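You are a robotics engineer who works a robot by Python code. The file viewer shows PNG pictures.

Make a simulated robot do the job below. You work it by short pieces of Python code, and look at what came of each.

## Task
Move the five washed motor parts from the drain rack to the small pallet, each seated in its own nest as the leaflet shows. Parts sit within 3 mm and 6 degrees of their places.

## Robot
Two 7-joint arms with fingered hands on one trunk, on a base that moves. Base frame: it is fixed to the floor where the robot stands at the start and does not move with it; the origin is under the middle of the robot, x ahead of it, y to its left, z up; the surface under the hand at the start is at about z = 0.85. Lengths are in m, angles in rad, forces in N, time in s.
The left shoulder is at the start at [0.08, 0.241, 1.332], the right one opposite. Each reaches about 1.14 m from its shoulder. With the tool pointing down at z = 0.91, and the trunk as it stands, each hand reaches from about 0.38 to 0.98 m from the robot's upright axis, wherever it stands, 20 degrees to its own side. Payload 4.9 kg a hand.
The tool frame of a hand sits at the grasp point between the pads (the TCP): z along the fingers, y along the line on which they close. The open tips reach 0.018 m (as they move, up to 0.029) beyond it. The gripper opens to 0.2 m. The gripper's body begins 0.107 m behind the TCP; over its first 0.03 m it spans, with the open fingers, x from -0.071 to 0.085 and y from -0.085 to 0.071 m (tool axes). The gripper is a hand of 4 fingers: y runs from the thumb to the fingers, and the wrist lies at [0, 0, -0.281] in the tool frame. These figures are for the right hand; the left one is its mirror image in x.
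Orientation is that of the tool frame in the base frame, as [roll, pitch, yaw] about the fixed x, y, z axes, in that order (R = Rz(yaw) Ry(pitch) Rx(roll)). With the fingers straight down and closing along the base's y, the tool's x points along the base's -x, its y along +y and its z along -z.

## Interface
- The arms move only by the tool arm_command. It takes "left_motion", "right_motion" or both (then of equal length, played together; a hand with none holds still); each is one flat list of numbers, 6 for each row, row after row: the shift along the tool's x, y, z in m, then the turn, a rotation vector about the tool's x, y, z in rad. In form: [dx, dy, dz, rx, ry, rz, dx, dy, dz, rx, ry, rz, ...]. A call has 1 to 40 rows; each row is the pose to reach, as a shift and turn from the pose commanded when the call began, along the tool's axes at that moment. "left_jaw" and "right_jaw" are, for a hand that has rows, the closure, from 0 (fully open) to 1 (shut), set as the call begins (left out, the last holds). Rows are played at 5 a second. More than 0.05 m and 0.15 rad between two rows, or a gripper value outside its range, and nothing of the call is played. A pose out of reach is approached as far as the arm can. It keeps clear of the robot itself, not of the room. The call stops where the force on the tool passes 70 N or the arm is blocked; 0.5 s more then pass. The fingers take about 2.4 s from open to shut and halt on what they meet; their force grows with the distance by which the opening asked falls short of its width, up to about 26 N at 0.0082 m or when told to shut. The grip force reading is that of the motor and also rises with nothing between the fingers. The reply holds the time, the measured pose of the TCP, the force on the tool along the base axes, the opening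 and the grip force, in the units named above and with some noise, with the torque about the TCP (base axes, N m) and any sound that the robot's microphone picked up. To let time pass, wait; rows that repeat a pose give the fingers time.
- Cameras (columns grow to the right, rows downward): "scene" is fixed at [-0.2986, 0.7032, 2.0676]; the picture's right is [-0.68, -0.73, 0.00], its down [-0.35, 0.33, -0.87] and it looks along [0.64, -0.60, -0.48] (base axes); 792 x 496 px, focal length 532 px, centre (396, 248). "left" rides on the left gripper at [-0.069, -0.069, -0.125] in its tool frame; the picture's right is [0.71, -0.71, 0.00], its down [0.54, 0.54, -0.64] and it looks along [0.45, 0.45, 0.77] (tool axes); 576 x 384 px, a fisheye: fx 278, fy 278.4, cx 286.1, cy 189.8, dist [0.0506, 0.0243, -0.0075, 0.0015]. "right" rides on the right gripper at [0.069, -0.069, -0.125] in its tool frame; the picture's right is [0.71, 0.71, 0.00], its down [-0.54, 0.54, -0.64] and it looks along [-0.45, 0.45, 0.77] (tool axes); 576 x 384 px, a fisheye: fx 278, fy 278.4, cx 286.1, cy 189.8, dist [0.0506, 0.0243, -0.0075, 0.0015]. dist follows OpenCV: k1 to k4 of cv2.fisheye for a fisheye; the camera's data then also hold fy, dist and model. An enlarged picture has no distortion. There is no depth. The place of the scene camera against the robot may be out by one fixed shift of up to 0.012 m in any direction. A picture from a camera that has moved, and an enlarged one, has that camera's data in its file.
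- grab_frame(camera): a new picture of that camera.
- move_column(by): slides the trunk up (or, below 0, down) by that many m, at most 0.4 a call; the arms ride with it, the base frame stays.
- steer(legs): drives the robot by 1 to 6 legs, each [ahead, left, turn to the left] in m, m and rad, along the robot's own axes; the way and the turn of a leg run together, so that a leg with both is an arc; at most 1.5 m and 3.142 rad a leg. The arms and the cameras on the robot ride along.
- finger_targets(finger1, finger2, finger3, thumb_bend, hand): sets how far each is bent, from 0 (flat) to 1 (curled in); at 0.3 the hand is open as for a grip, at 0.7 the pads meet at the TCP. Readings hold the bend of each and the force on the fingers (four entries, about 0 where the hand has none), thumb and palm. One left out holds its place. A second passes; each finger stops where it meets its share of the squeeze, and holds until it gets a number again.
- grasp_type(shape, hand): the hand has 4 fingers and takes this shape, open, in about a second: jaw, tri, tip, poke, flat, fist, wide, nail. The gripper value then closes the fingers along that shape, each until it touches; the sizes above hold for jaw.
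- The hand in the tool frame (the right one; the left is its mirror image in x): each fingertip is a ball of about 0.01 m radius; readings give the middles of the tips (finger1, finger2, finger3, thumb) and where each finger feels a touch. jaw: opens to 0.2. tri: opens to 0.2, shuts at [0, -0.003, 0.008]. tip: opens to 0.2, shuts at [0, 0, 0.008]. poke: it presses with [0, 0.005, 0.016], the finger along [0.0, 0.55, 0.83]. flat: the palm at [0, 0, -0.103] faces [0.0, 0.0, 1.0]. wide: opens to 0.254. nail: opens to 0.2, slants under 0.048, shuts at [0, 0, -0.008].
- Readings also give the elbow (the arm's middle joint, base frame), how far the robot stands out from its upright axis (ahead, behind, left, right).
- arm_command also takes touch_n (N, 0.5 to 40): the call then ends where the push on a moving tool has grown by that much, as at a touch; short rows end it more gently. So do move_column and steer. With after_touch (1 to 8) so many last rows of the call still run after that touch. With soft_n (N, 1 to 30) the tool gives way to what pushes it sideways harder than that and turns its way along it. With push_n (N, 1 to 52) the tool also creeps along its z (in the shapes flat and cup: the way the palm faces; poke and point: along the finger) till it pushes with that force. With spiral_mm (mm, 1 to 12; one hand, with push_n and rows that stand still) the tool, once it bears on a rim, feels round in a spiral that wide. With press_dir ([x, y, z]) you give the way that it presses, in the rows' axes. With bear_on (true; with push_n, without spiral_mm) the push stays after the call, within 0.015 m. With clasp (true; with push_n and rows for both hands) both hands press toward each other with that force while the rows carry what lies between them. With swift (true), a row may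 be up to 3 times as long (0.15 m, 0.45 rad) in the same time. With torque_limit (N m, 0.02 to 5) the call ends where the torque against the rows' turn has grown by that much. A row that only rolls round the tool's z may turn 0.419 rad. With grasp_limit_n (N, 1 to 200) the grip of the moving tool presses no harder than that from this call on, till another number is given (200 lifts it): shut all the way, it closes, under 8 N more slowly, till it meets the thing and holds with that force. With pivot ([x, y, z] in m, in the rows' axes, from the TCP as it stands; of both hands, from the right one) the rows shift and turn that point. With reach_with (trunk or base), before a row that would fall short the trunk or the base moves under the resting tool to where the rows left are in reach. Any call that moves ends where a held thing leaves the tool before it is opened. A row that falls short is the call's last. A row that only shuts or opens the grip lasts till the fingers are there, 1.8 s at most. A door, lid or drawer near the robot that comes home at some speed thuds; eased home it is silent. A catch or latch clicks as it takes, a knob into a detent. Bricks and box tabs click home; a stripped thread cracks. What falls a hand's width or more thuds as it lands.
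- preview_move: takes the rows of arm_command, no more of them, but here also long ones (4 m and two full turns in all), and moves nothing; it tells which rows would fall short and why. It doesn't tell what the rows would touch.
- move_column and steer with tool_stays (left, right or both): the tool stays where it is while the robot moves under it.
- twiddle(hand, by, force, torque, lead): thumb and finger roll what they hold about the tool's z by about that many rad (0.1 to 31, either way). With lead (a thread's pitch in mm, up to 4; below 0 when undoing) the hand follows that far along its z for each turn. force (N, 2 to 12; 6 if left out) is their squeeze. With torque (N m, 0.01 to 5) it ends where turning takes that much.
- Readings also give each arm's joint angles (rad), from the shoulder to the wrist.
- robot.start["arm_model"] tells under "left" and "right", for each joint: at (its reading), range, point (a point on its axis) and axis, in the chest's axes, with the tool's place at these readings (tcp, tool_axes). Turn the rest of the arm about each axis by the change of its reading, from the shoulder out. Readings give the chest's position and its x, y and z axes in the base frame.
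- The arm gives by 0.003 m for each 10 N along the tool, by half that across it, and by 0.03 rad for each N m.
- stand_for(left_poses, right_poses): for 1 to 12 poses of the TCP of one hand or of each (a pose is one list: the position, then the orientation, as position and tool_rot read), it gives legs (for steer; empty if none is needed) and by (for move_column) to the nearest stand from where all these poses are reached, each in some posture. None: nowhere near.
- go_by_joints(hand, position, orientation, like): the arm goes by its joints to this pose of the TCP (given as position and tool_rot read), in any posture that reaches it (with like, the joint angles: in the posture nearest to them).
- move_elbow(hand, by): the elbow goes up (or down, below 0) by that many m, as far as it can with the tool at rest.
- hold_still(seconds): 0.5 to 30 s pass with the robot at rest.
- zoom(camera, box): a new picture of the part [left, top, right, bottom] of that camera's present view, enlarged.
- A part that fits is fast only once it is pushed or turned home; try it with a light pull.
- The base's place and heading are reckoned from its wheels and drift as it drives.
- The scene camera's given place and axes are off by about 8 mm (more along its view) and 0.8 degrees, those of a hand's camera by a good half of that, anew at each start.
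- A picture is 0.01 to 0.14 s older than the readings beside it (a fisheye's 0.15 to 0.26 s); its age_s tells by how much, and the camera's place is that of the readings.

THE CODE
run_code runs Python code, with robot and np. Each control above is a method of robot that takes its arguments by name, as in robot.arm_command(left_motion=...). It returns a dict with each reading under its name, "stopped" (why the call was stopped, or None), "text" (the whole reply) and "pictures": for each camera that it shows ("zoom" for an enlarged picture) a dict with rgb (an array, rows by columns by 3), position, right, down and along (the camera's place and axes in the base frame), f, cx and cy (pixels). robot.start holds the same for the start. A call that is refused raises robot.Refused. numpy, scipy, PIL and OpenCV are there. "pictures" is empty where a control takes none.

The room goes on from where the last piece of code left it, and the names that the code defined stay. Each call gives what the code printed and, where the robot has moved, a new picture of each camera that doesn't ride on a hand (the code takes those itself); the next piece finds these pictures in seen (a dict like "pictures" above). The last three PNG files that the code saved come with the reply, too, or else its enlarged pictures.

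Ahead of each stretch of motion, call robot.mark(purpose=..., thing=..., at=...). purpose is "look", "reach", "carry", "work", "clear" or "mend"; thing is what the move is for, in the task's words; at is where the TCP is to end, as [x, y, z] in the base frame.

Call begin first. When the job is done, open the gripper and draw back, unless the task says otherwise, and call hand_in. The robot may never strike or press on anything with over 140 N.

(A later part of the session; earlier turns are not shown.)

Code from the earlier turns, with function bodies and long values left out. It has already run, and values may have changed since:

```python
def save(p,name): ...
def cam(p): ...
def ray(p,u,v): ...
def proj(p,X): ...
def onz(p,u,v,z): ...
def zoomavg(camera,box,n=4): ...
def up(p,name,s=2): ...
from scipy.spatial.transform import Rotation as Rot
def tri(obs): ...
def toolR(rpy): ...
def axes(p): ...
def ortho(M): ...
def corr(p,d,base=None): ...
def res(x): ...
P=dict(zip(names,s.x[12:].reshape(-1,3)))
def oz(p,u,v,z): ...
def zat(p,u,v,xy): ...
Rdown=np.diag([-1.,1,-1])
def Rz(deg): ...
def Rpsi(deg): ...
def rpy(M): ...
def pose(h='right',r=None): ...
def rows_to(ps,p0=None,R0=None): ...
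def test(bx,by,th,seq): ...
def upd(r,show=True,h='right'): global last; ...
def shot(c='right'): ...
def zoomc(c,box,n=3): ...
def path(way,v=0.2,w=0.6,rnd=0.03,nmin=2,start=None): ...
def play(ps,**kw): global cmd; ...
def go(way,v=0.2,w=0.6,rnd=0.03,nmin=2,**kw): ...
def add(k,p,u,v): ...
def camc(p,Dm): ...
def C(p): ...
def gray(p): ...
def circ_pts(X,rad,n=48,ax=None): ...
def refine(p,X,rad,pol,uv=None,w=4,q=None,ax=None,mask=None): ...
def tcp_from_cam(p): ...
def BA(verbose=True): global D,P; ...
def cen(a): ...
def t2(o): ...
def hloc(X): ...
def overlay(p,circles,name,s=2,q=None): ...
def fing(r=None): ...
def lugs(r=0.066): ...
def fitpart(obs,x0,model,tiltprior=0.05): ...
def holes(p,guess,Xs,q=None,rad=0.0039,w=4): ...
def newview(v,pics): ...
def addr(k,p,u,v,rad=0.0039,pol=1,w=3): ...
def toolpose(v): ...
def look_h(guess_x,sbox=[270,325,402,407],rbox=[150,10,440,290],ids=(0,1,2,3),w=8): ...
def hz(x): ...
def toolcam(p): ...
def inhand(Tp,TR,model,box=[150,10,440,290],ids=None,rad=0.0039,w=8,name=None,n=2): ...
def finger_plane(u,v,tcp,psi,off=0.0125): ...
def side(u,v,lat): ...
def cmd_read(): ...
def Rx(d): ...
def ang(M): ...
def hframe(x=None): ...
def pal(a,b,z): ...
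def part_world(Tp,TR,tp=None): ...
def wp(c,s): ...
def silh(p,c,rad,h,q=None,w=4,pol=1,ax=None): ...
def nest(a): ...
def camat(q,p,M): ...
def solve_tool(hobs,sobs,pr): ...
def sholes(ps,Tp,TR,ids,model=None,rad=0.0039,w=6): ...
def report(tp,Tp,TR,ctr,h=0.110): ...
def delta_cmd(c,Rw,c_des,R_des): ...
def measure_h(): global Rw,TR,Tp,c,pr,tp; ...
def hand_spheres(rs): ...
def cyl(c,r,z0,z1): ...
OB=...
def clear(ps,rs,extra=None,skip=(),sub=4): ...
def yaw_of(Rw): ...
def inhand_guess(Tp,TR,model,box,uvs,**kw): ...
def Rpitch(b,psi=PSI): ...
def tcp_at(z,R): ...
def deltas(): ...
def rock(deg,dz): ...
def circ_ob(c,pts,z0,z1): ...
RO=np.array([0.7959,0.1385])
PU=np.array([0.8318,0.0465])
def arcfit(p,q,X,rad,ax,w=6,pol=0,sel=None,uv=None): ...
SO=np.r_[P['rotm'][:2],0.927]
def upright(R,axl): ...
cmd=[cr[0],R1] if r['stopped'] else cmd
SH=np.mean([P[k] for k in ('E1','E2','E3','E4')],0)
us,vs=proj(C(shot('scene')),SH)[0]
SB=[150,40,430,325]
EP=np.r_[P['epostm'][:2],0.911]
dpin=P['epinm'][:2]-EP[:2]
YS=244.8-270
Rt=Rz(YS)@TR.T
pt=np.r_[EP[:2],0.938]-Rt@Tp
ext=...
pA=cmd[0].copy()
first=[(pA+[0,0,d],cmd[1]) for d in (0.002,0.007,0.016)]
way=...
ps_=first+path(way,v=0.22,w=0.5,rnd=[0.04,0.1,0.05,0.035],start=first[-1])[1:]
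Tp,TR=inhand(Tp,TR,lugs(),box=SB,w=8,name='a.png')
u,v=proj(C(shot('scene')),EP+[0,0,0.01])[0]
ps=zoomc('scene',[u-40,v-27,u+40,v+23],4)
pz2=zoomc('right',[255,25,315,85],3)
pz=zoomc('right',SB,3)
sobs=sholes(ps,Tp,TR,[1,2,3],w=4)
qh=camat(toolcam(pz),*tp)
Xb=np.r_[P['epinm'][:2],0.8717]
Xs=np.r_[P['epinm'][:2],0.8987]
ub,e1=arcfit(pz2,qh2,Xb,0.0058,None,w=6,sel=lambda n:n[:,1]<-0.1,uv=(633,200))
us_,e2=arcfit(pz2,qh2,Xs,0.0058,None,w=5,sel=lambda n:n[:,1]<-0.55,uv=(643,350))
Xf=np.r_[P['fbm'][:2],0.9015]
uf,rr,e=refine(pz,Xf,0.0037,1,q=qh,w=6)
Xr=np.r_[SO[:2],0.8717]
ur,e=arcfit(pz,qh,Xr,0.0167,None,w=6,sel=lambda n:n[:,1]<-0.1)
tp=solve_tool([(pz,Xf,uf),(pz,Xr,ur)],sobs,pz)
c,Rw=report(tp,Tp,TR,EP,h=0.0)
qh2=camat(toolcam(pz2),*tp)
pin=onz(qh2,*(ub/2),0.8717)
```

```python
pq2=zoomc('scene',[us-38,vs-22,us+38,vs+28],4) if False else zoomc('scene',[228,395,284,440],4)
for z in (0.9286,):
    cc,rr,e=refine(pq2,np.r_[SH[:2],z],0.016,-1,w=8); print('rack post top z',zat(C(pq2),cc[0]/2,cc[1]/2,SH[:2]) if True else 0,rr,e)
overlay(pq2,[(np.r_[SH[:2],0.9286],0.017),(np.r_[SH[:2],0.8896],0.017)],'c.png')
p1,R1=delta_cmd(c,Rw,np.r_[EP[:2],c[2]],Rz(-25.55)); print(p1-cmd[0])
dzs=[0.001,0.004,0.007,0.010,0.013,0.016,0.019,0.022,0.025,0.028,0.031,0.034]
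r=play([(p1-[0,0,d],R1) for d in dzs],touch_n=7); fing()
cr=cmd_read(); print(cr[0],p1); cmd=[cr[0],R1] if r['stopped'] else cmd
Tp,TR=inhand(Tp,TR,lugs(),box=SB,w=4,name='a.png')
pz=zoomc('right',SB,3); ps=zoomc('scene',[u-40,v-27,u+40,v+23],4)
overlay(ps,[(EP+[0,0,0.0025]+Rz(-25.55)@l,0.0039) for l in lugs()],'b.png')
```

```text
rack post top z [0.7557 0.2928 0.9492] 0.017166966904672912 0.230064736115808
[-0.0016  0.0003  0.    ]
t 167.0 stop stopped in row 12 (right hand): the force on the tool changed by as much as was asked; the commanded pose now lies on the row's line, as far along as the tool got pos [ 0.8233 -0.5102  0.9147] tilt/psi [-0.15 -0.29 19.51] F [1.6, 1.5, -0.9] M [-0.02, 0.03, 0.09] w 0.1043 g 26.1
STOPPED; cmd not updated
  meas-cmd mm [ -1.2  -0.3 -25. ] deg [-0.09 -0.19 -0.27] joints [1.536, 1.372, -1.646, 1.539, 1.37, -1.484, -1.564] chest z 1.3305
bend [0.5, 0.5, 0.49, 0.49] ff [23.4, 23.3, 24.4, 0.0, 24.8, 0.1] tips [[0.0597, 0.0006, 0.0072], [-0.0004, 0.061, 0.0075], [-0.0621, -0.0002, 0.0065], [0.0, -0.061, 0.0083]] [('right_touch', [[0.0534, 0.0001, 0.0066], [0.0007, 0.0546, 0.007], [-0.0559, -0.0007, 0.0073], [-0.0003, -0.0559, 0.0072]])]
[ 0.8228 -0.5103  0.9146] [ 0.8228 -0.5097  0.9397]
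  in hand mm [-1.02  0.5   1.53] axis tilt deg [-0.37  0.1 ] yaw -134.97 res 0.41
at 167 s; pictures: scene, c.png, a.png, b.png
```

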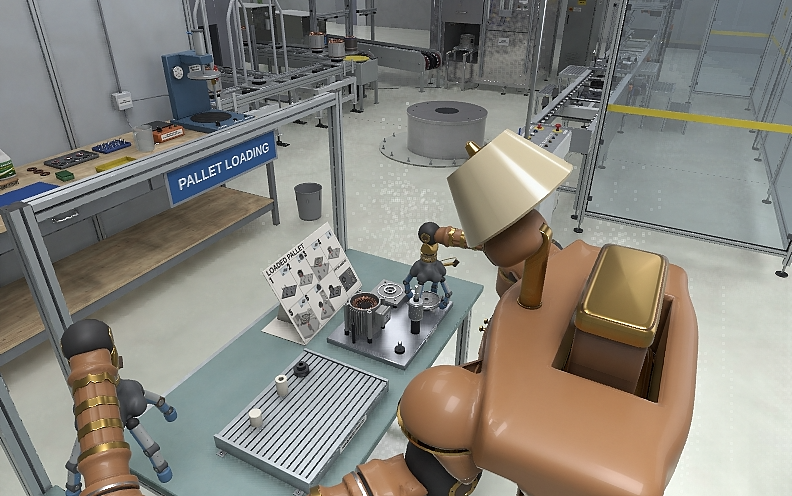

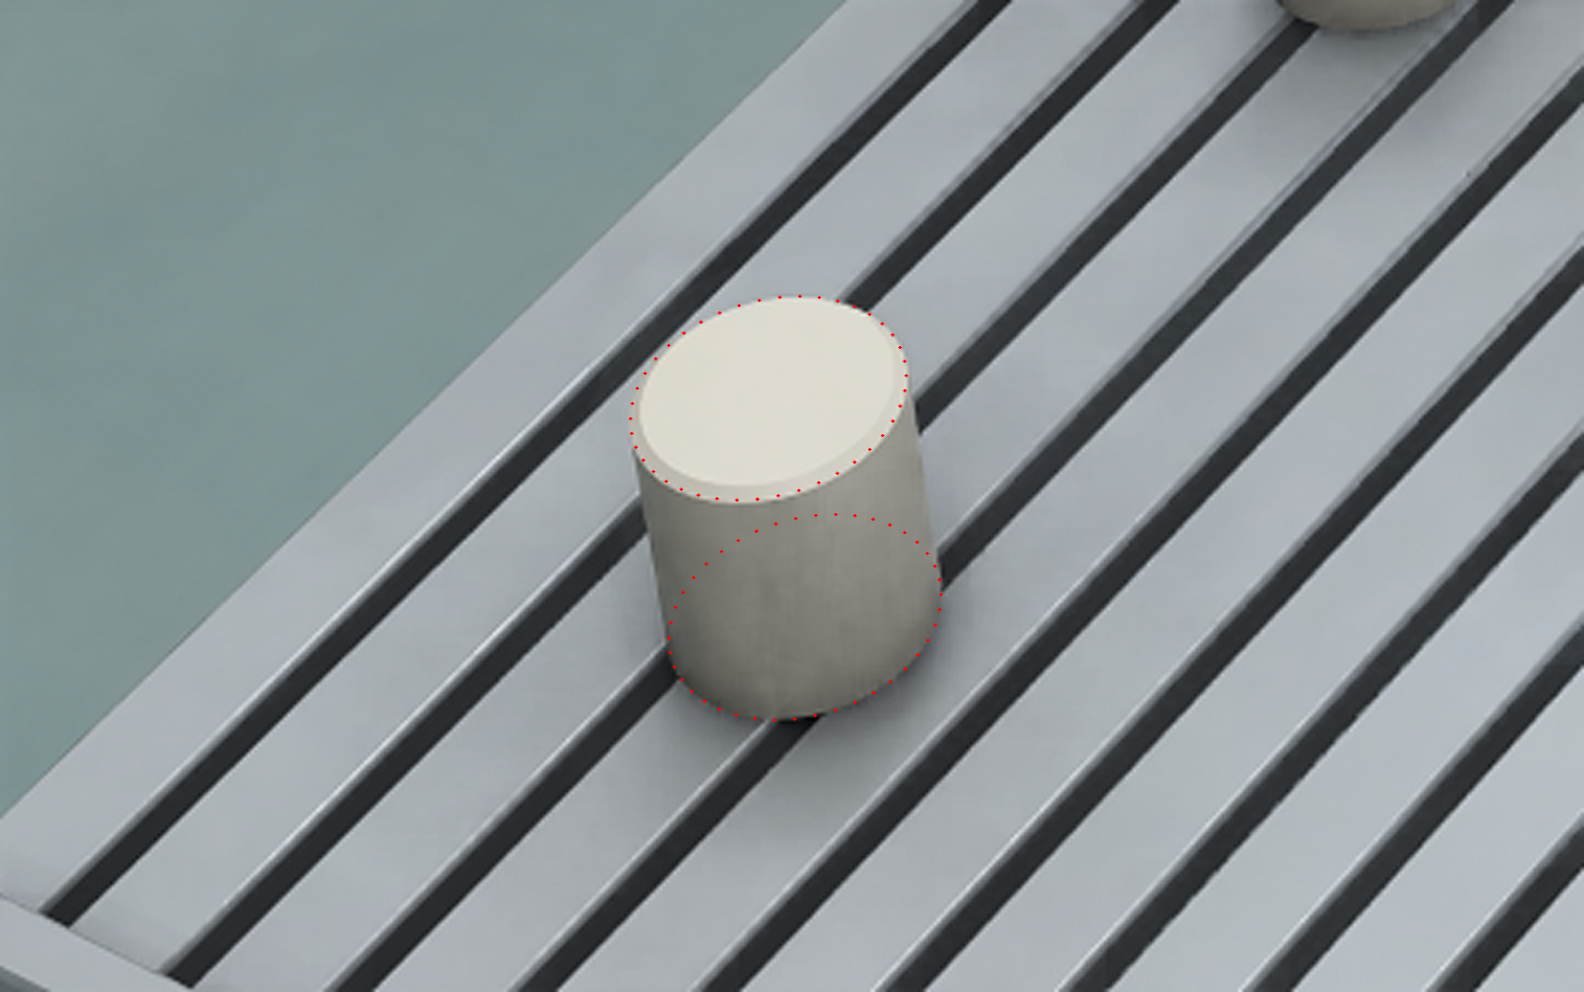

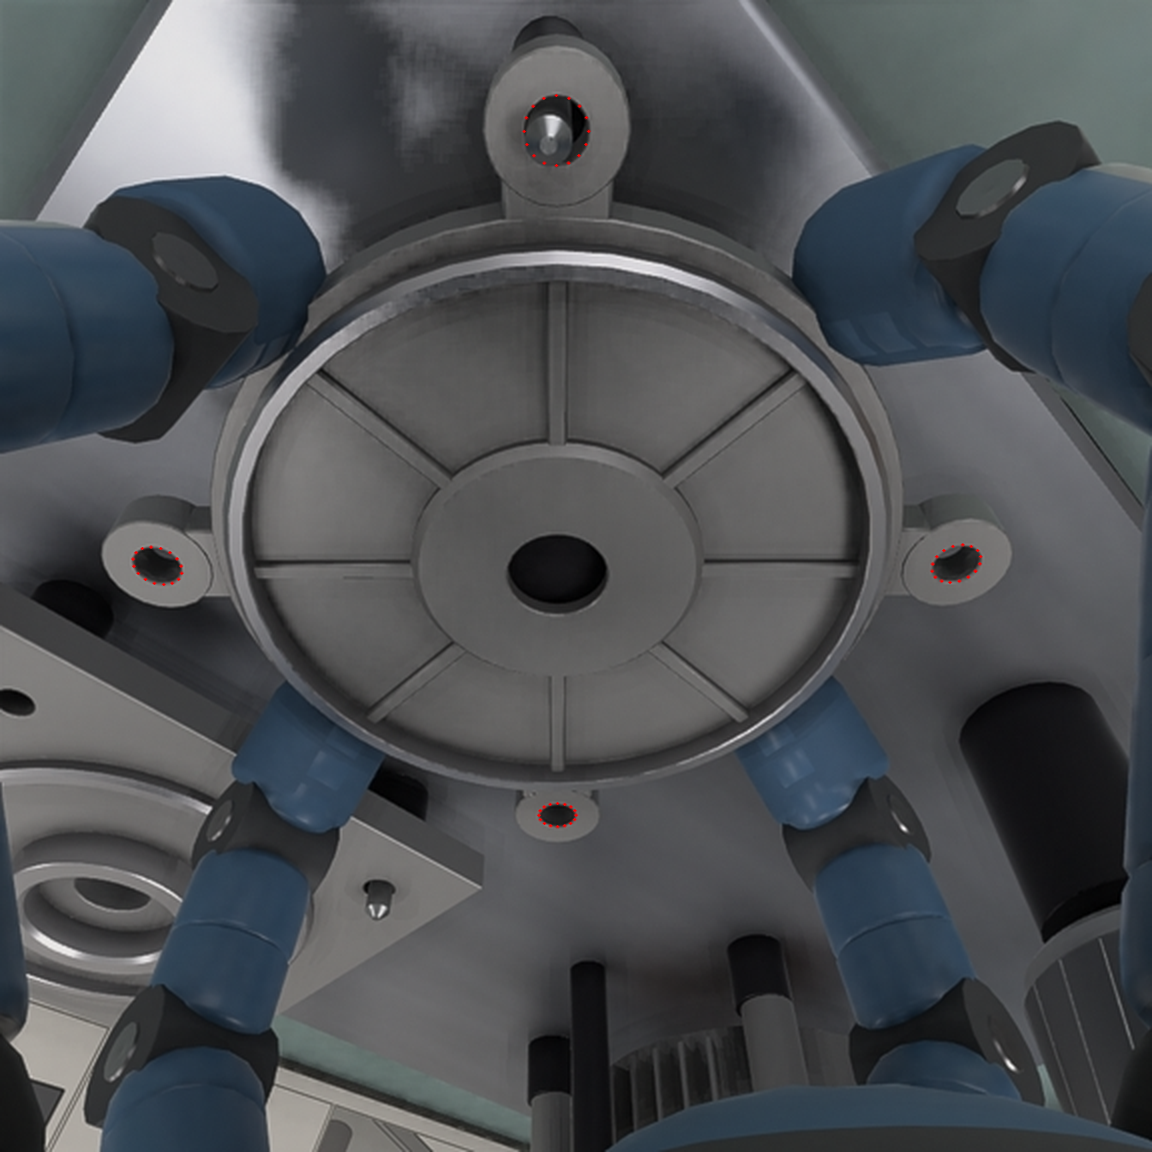

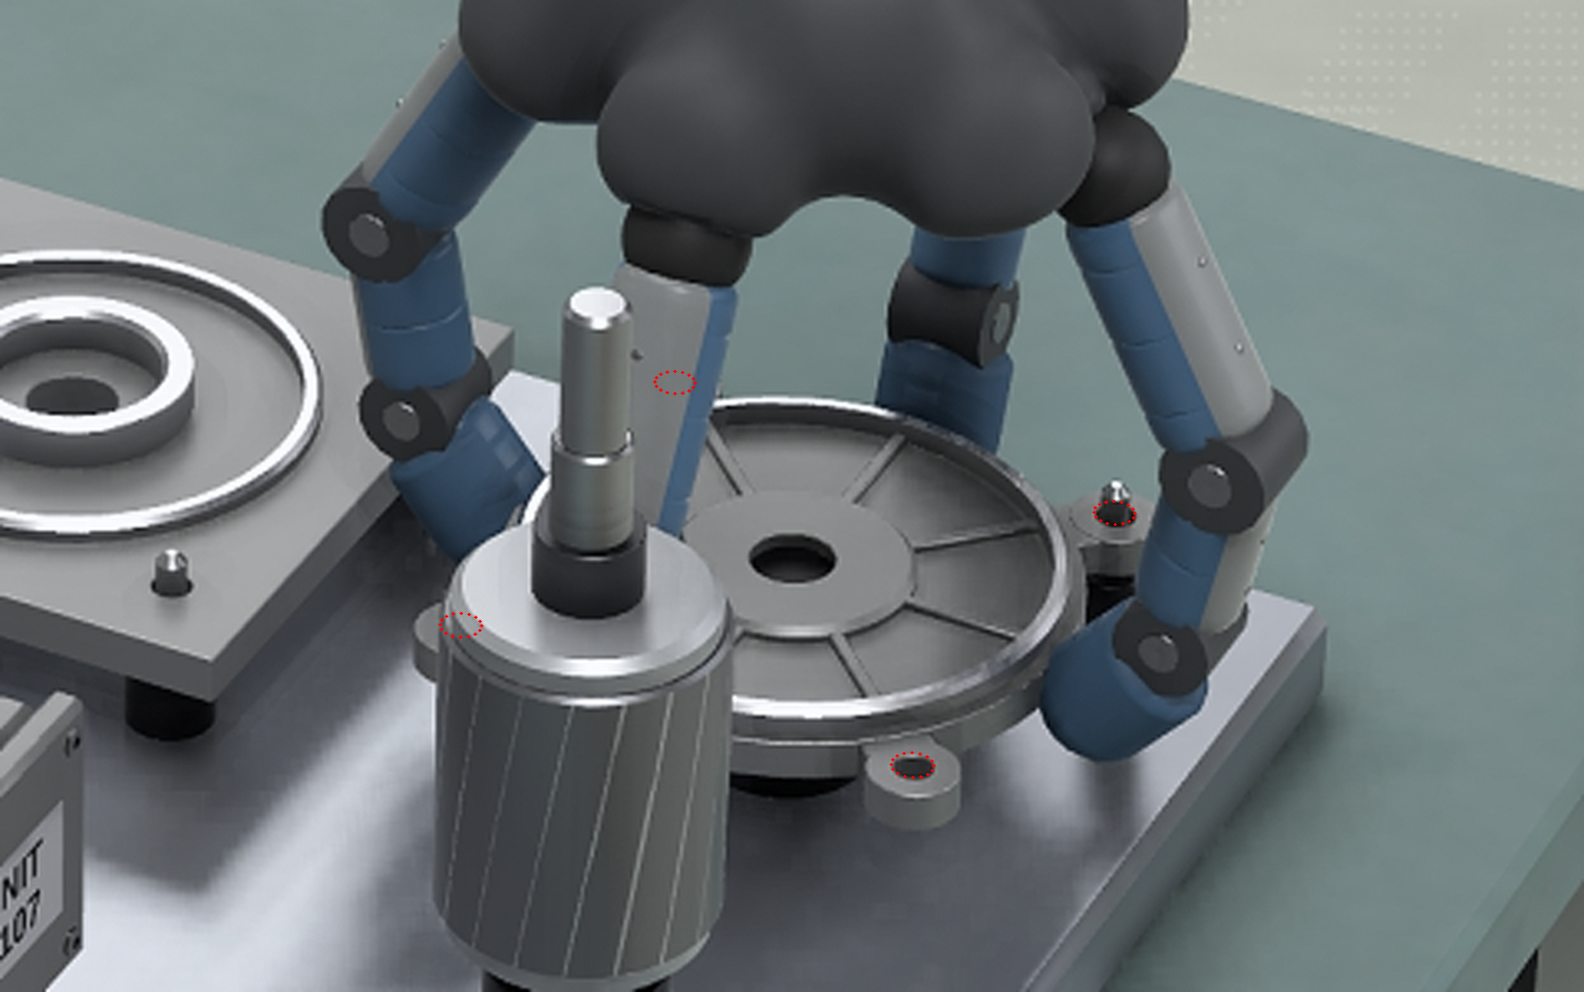

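```python
up_,vp_=proj(C(shot('scene')),np.r_[PU,0.905])[0]
pq2=zoomc('scene',[up_-24,vp_-15,up_+24,vp_+15],4)
overlay(pq2,[(np.r_[PU,0.9217],0.015),(np.r_[PU,0.9217],0.0073),(np.r_[PU,0.9077],0.025),(np.r_[PU,0.9077],0.015),(np.r_[PU,0.8896],0.025)],'a.png')
OB['shield']=[[EP[0],EP[1],0.056,0.905,0.9175]]+[[*(EP+Rz(-25.55)@l)[:2],0.0085,0.905,0.914] for l in lugs()]
pA=cmd[0].copy(); RA_=cmd[1]
way=[(pA+[0.002,0,0.19],Rpsi(19.5)),(np.array([0.84,-0.36,1.11]),Rpsi(16)),(np.r_[PU+[0,-0.05],1.06],Rpsi(10)),(np.r_[PU,1.0],Rpsi(10)),(np.r_[PU,0.955],Rpsi(10))]
full=path(way,v=0.22,w=0.6,rnd=[0.035,0.05,0.05,0.02]); print(len(full)); clear([(pA,RA_)]+full,0.072)
print(robot.preview_move(right_motion=rows_to(full,*cmd))['text'][:200])
```

```text
22
  clear mm {'holder': (2, 22), 'socket': (34, 0), 'epost': (33, 0), 'flange': (8, 0), 'rotor': (20, 0), 'shield': (1, 0)}
every row is in reach
right fingertips at the last pose, as now bent (base frame): [[0.774, 0.036, 0.949], [0.822, 0.107, 0.949], [0.894, 0.057, 0.949], [0.843, -0.013, 0.948]]
at 167 s; pictures: scene, a.png
```

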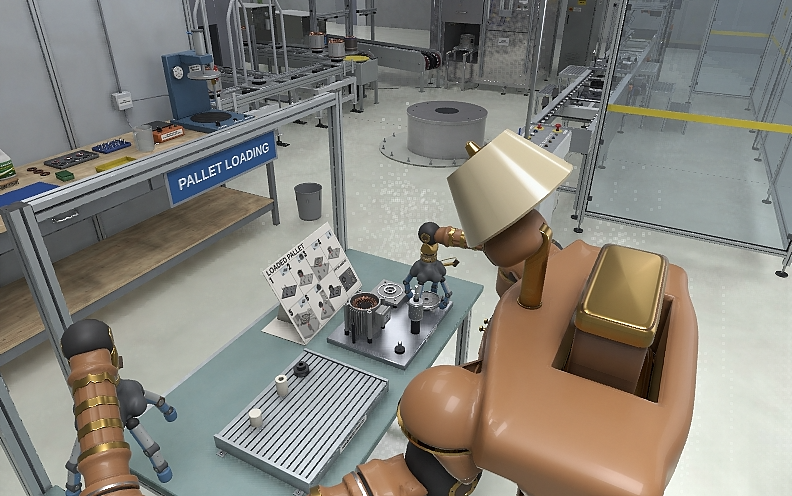

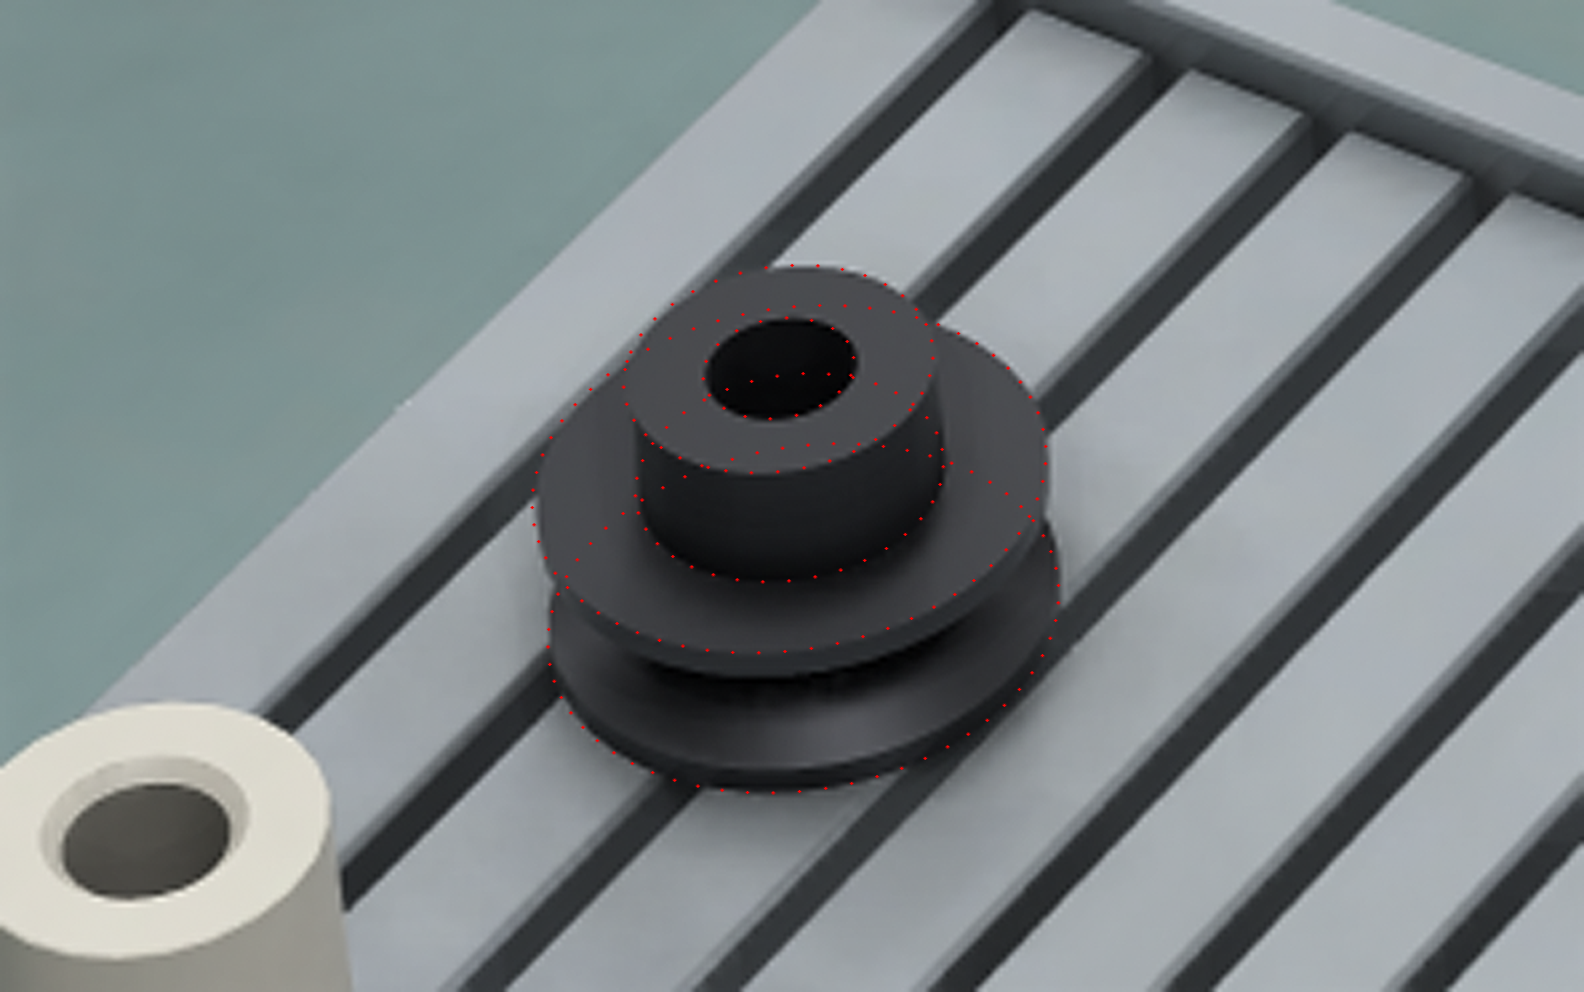

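```python
PP=np.r_[P['pulm'][:2],0.8837]
sv=cmd
for psi in (-60,-52,-46,-40,-34):
    print(psi,end=' '); cmd=[np.r_[PP[:2],1.0],Rpsi(psi)]; clear([(np.r_[PP[:2],0.921],Rpsi(psi))],0.035,skip=('pulpin',))
for psi in (-46,-35,-24):
    print(psi,end=' '); cmd=[np.r_[PU,1.0],Rpsi(psi)]; clear([(np.r_[PU,0.927],Rpsi(psi))],0.033,skip=('pulley',))
cmd=sv
PS=-35
way=[(pA+[0.002,0,0.19],Rpsi(19.5)),(np.array([0.84,-0.36,1.11]),Rpsi(10)),(np.r_[PU+[0,-0.05],1.05],Rpsi(PS+5)),(np.r_[PU,0.99],Rpsi(PS)),(np.r_[PU,0.943],Rpsi(PS))]
full=path(way,v=0.22,w=0.6,rnd=[0.035,0.05,0.05,0.02]); print(len(full),[round(p[2],3) for p,_ in full[:5]]); clear([(pA,RA_)]+full[:6],0.072)
cmd=list(full[2]); clear(full[3:],0.033); cmd=sv
print(robot.preview_move(right_motion=rows_to(full,*cmd))['text'][:200])
```

```text
-60   clear mm {'housing': (14, 0), 'socket': (35, 0), 'rotor': (8, 0)}
-52   clear mm {'housing': (23, 0), 'socket': (39, 0), 'rotor': (15, 0)}
-46   clear mm {'housing': (29, 0), 'rotor': (21, 0)}
-40   clear mm {'housing': (22, 0), 'rotor': (28, 0)}
-34   clear mm {'housing': (15, 0), 'rotor': (35, 0)}
-46   clear mm {'holder': (21, 0)}
-35   clear mm {'holder': (30, 0)}
-24   clear mm {}
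22 [np.float64(0.922), np.float64(0.943), np.float64(0.979), np.float64(1.021), np.float64(1.064)]
  clear mm {'socket': (34, 0), 'epost': (33, 0), 'flange': (8, 0), 'rotor': (20, 0), 'shield': (1, 0)}
  clear mm {'holder': (34, 18), 'pulley': (10, 18)}
every row is in reach
right fingertips at the last pose, as now bent (base frame): [[0.784, 0.081, 0.937], [0.868, 0.097, 0.937], [0.884, 0.011, 0.937], [0.798, -0.003, 0.936]]
at 167 s; pictures: scene
```

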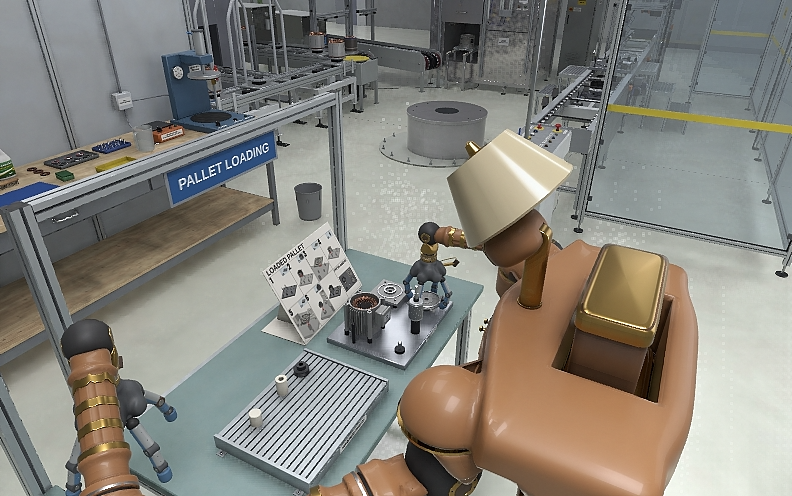

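```python
top=pA+[0.006,0.012,0.185]
rise=path([(pA+[0.0015,0,0.12],Rpsi(19.5)),(top,Rpsi(19.5))],v=0.24,rnd=0.03); clear([(pA,RA_)]+rise,0.072)
robot.mark(purpose='clear',thing='end shield',at=[float(a) for a in top])
r=play([(pA+[0.0005,0,0],RA_)]*3+rise,right_jaw=0.38)
robot.mark(purpose='reach',thing='pulley',at=[float(PU[0]),float(PU[1]),0.927])
way=[(np.array([0.84,-0.33,1.108]),Rpsi(5)),(np.r_[PU+[0,-0.05],1.05],Rpsi(PS+5)),(np.r_[PU,0.99],Rpsi(PS)),(np.r_[PU,0.943],Rpsi(PS))]
ps_=path(way,v=0.22,w=0.6,rnd=[0.05,0.05,0.02]); clear(ps_[:6],0.072); clear(ps_,0.033)
if r['stopped'] is None:
    r=play(ps_,right_jaw=0.80); fing()
pz=zoomc('right',[215,85,355,225],3)
pcirc=[(np.r_[PU,0.9217],0.015),(np.r_[PU,0.9217],0.0073),(np.r_[PU,0.9077],0.025)]
overlay(pz,pcirc,'a.png')
pp=zoomc('scene',[324,262,456,356],3); overlay(pp,[(EP+[0,0,0.0025]+Rz(-25.55)@l,0.0039) for l in lugs()],'b.png')
pq2=zoomc('scene',[up_-36,vp_-28,up_+36,vp_+17],4); overlay(pq2,pcirc,'c.png')
```

```text
clear mm {'socket': (34, 0), 'epost': (33, 0), 'flange': (8, 0), 'rotor': (20, 0), 'shield': (1, 0)}
t 170.5 stop None pos [ 0.8279 -0.4996  1.1   ] tilt/psi [ 0.21 -0.11 19.23] F [-0.2, 0.3, -0.3] M [0.03, 0.0, -0.01] w 0.1237 g 0.1
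  meas-cmd mm [-0.9 -1.3  0.4] deg [ 0.23 -0.04 -0.27] joints [1.517, 1.574, -1.456, 1.574, 1.576, -1.681, -1.52] chest z 1.3311
  clear mm {'rotor': (22, 4)}
  clear mm {'holder': (34, 17), 'pulley': (10, 17)}
t 175.3 stop None pos [0.832  0.0455 0.945 ] tilt/psi [  0.02   0.17 -35.1 ] F [-1.1, 0.5, -0.6] M [-0.02, -0.02, -0.01] w 0.0381 g 0.1
  meas-cmd mm [ 0.2 -1.   2. ] deg [ 0.12  0.13 -0.1 ] joints [0.682, 1.414, -1.63, 1.574, 1.414, -1.506, 0.269] chest z 1.3332
bend [0.62, 0.62, 0.62, 0.62] ff [0.1, 0.0, 0.0, 0.0, 0.0, 0.0] tips [[0.0288, -0.0001, 0.0084], [-0.0004, 0.0297, 0.0074], [-0.0299, -0.0004, 0.0082], [-0.0006, -0.029, 0.009]] []
at 175 s; pictures: scene, a.png, b.png, c.png
```

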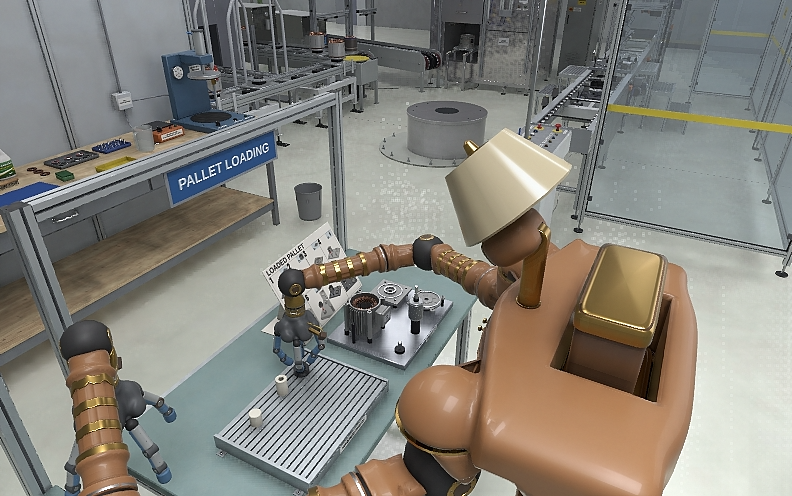

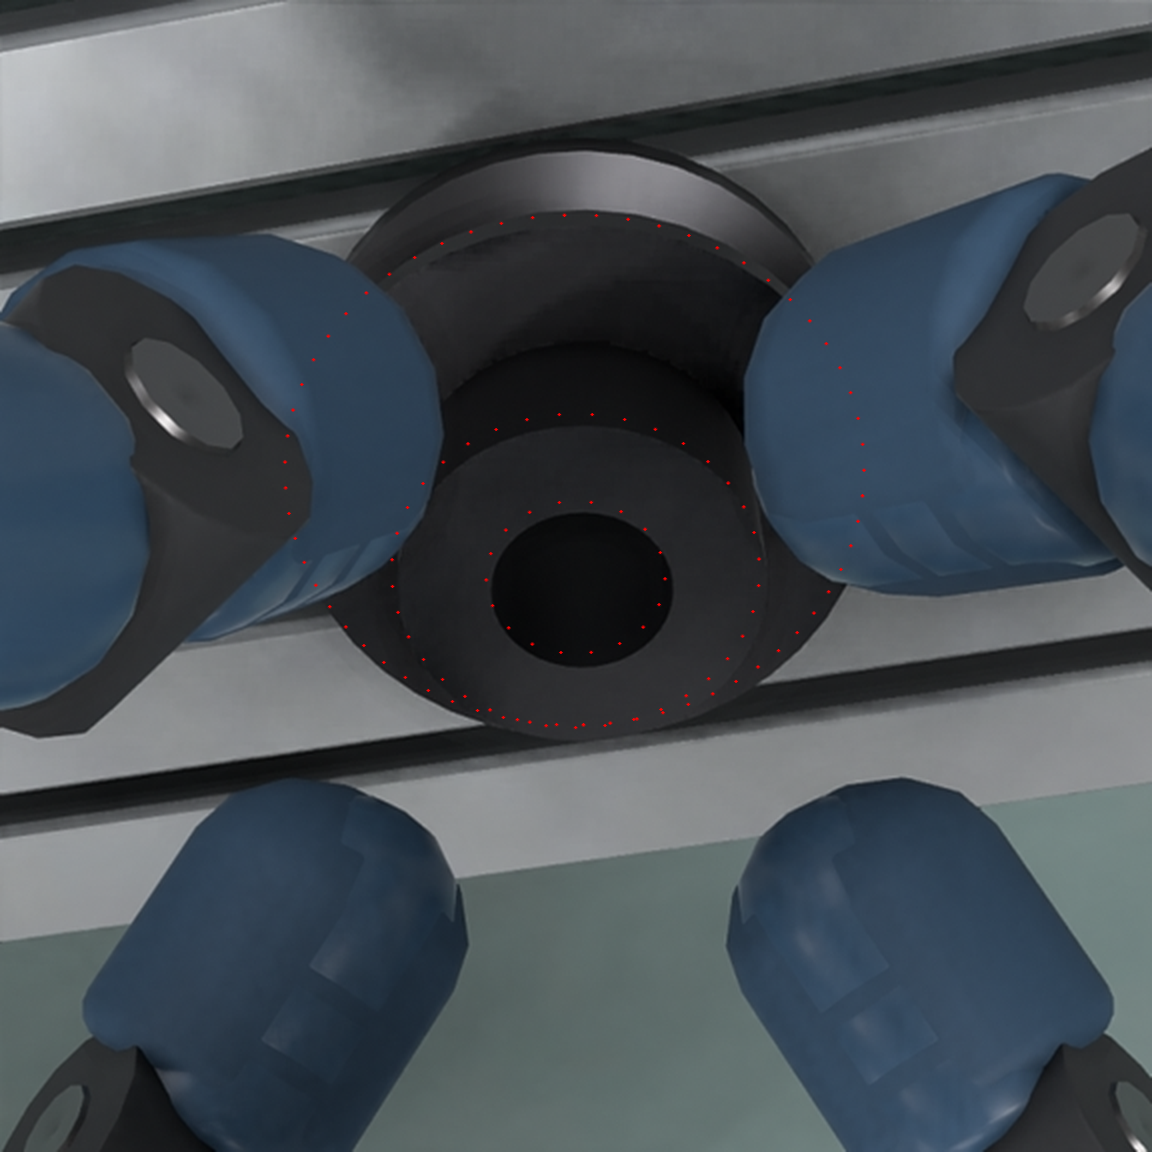

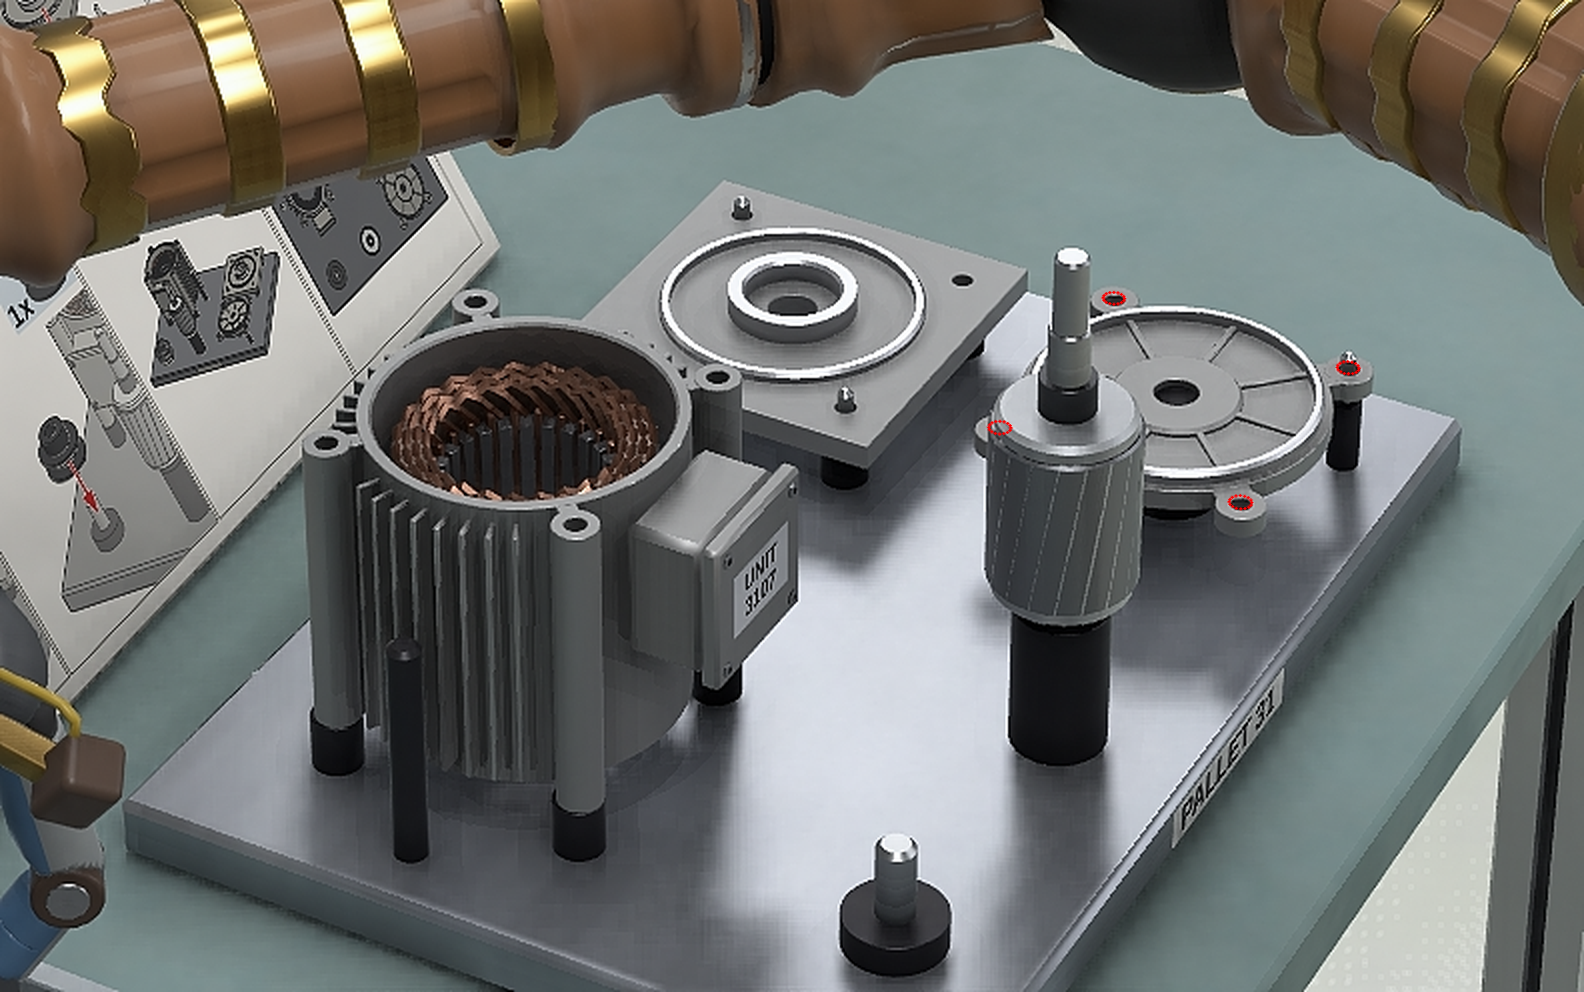

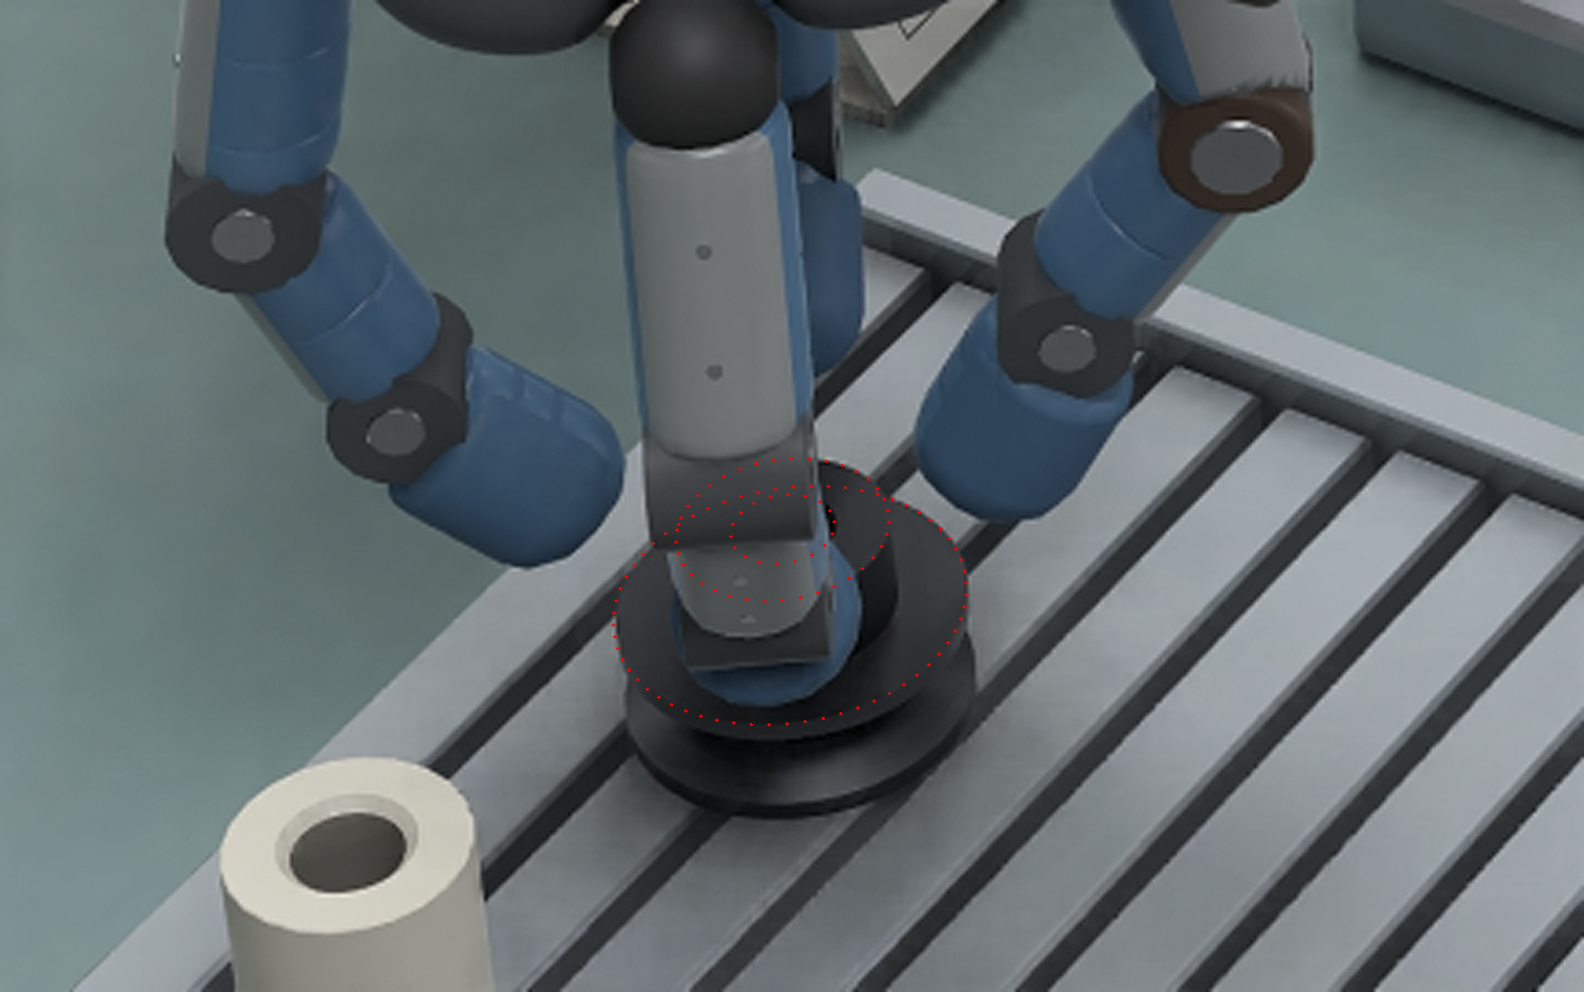

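```python
pr=shot('right'); Xh=np.r_[RO,0.945]; uh_=proj(C(pr),Xh)[0]; print(uh_)
pz3=zoomc('right',[uh_[0]-45,uh_[1]-45,min(575,uh_[0]+45),uh_[1]+45],3)
cb,rb,e=refine(pz,np.r_[PU,0.9217],0.0073,1,uv=(582,589),w=4); print(cb,rb,e)
ch,rh,e=refine(pz3,Xh,0.0167,-1,w=12); print(ch,rh,e)
tp=solve_tool([(pz,np.r_[PU,0.9217],cb),(pz3,Xh,ch)],[],pz); print(tp[0],cmd[0])
overlay(pz3,[(Xh,0.0167),(Xh,0.0095)],'a.png',q=camat(toolcam(pz3),*tp))
Lp=tp[1].T@(np.r_[PU,0.9217]-tp[0]); print('hub top in tool',Lp*1000)
```

```text
[450.0749 148.9054]
[582.2893 592.0717] 0.007420525220936595 0.03341037510838872
[504.5883 620.945 ] 0.01715471370344065 3.013264533478233
  tool fit: shift mm [-0.9 -0.7  0.4] rot deg [ 0.02  0.25 -0.16] sd [0.2  0.15 0.25] [0.09 0.12 0.1 ] res [-0.3 -2.2  0.2  0.8]
[0.8306 0.0467 0.9473] [0.8318 0.0465 0.943 ]
hub top in tool [-1.1627  0.4639 25.5837]
at 175 s; pictures: a.png
```

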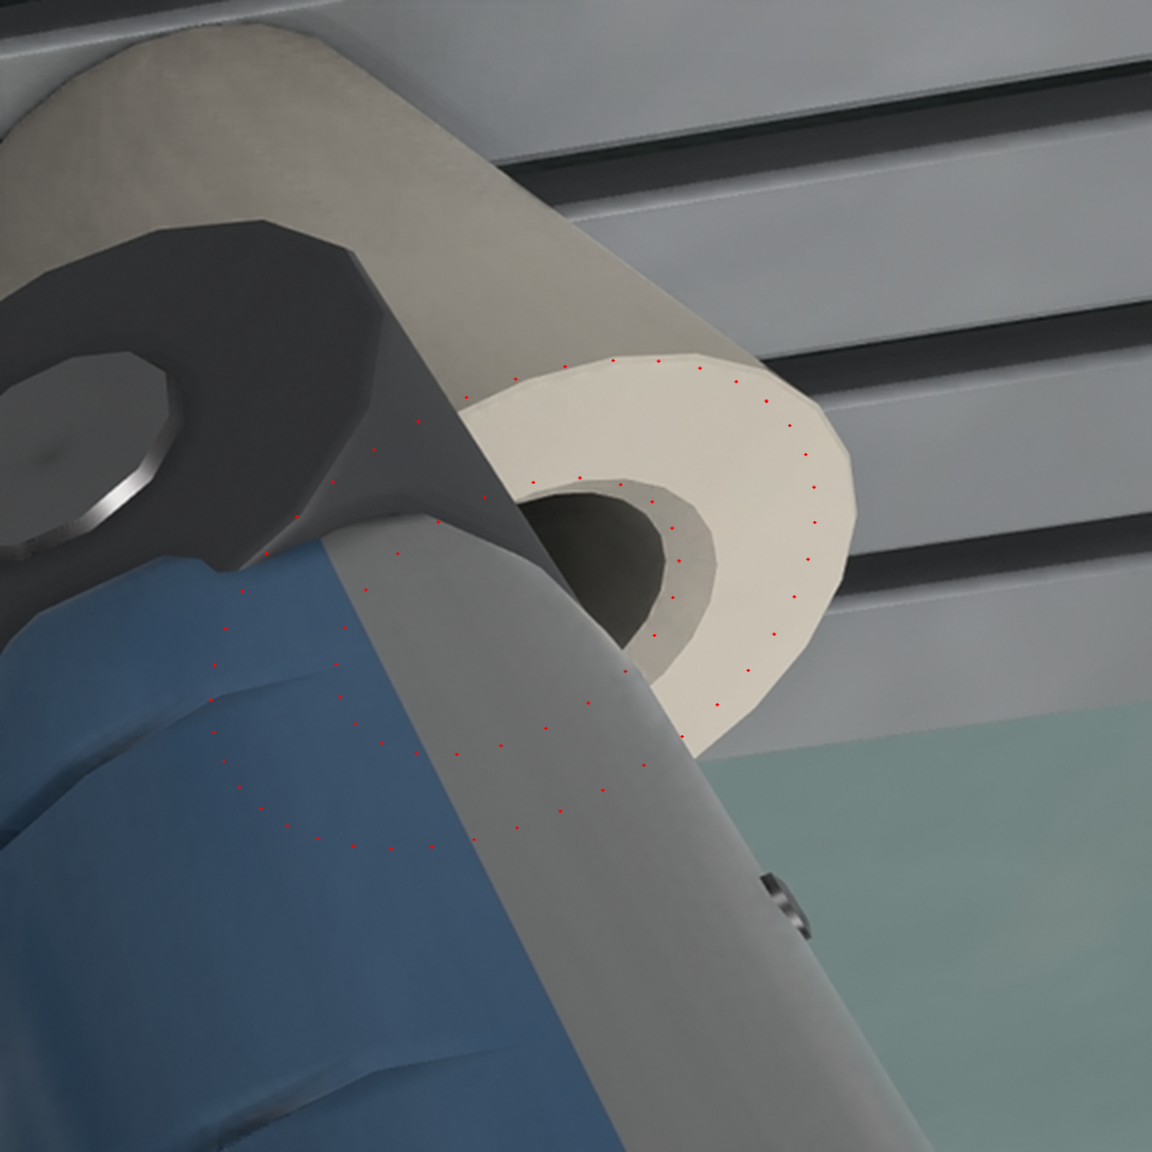

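```python
q3=camat(toolcam(pz3),*tp)
ch,e=arcfit(pz3,q3,Xh,0.0167,None,w=5,pol=-1,sel=lambda n:(n[:,0]>-0.15)&(n[:,1]<0.6),uv=(553,602)); print(ch,e)
cbase,e=arcfit(pz3,q3,np.r_[RO,0.8896],0.0167,None,w=8,sel=lambda n:(n[:,1]<-0.75),uv=None); 
tp=solve_tool([(pz,np.r_[PU,0.9217],cb),(pz3,Xh,ch)],[],pz); print(tp[0],cmd[0],pose()[0])
overlay(pz3,[(Xh,0.0167),(Xh,0.0095),(np.r_[RO,0.8896],0.0167)],'a.png',q=camat(toolcam(pz3),*tp))
overlay(pz,pcirc+[(np.r_[PU,0.8896],0.025)],'b.png',q=camat(toolcam(pz),*tp))
Lp=tp[1].T@(np.r_[PU,0.9217]-tp[0]); print('hub top in tool',Lp*1000)
```

```text
[550.2755 608.0001] 1.9317141692382065
  tool fit: shift mm [ 1.5 -0.3 -2.6] rot deg [ 0.01  0.25 -0.21] sd [0.26 0.15 0.26] [0.09 0.12 0.15] res [ 0.3 -6.6 -0.2  1.1]
[0.8331 0.0471 0.9444] [0.8318 0.0465 0.943 ] [0.832  0.0455 0.945 ]
hub top in tool [ 0.6431 -1.2573 22.653 ]
at 175 s; pictures: a.png, b.png
```

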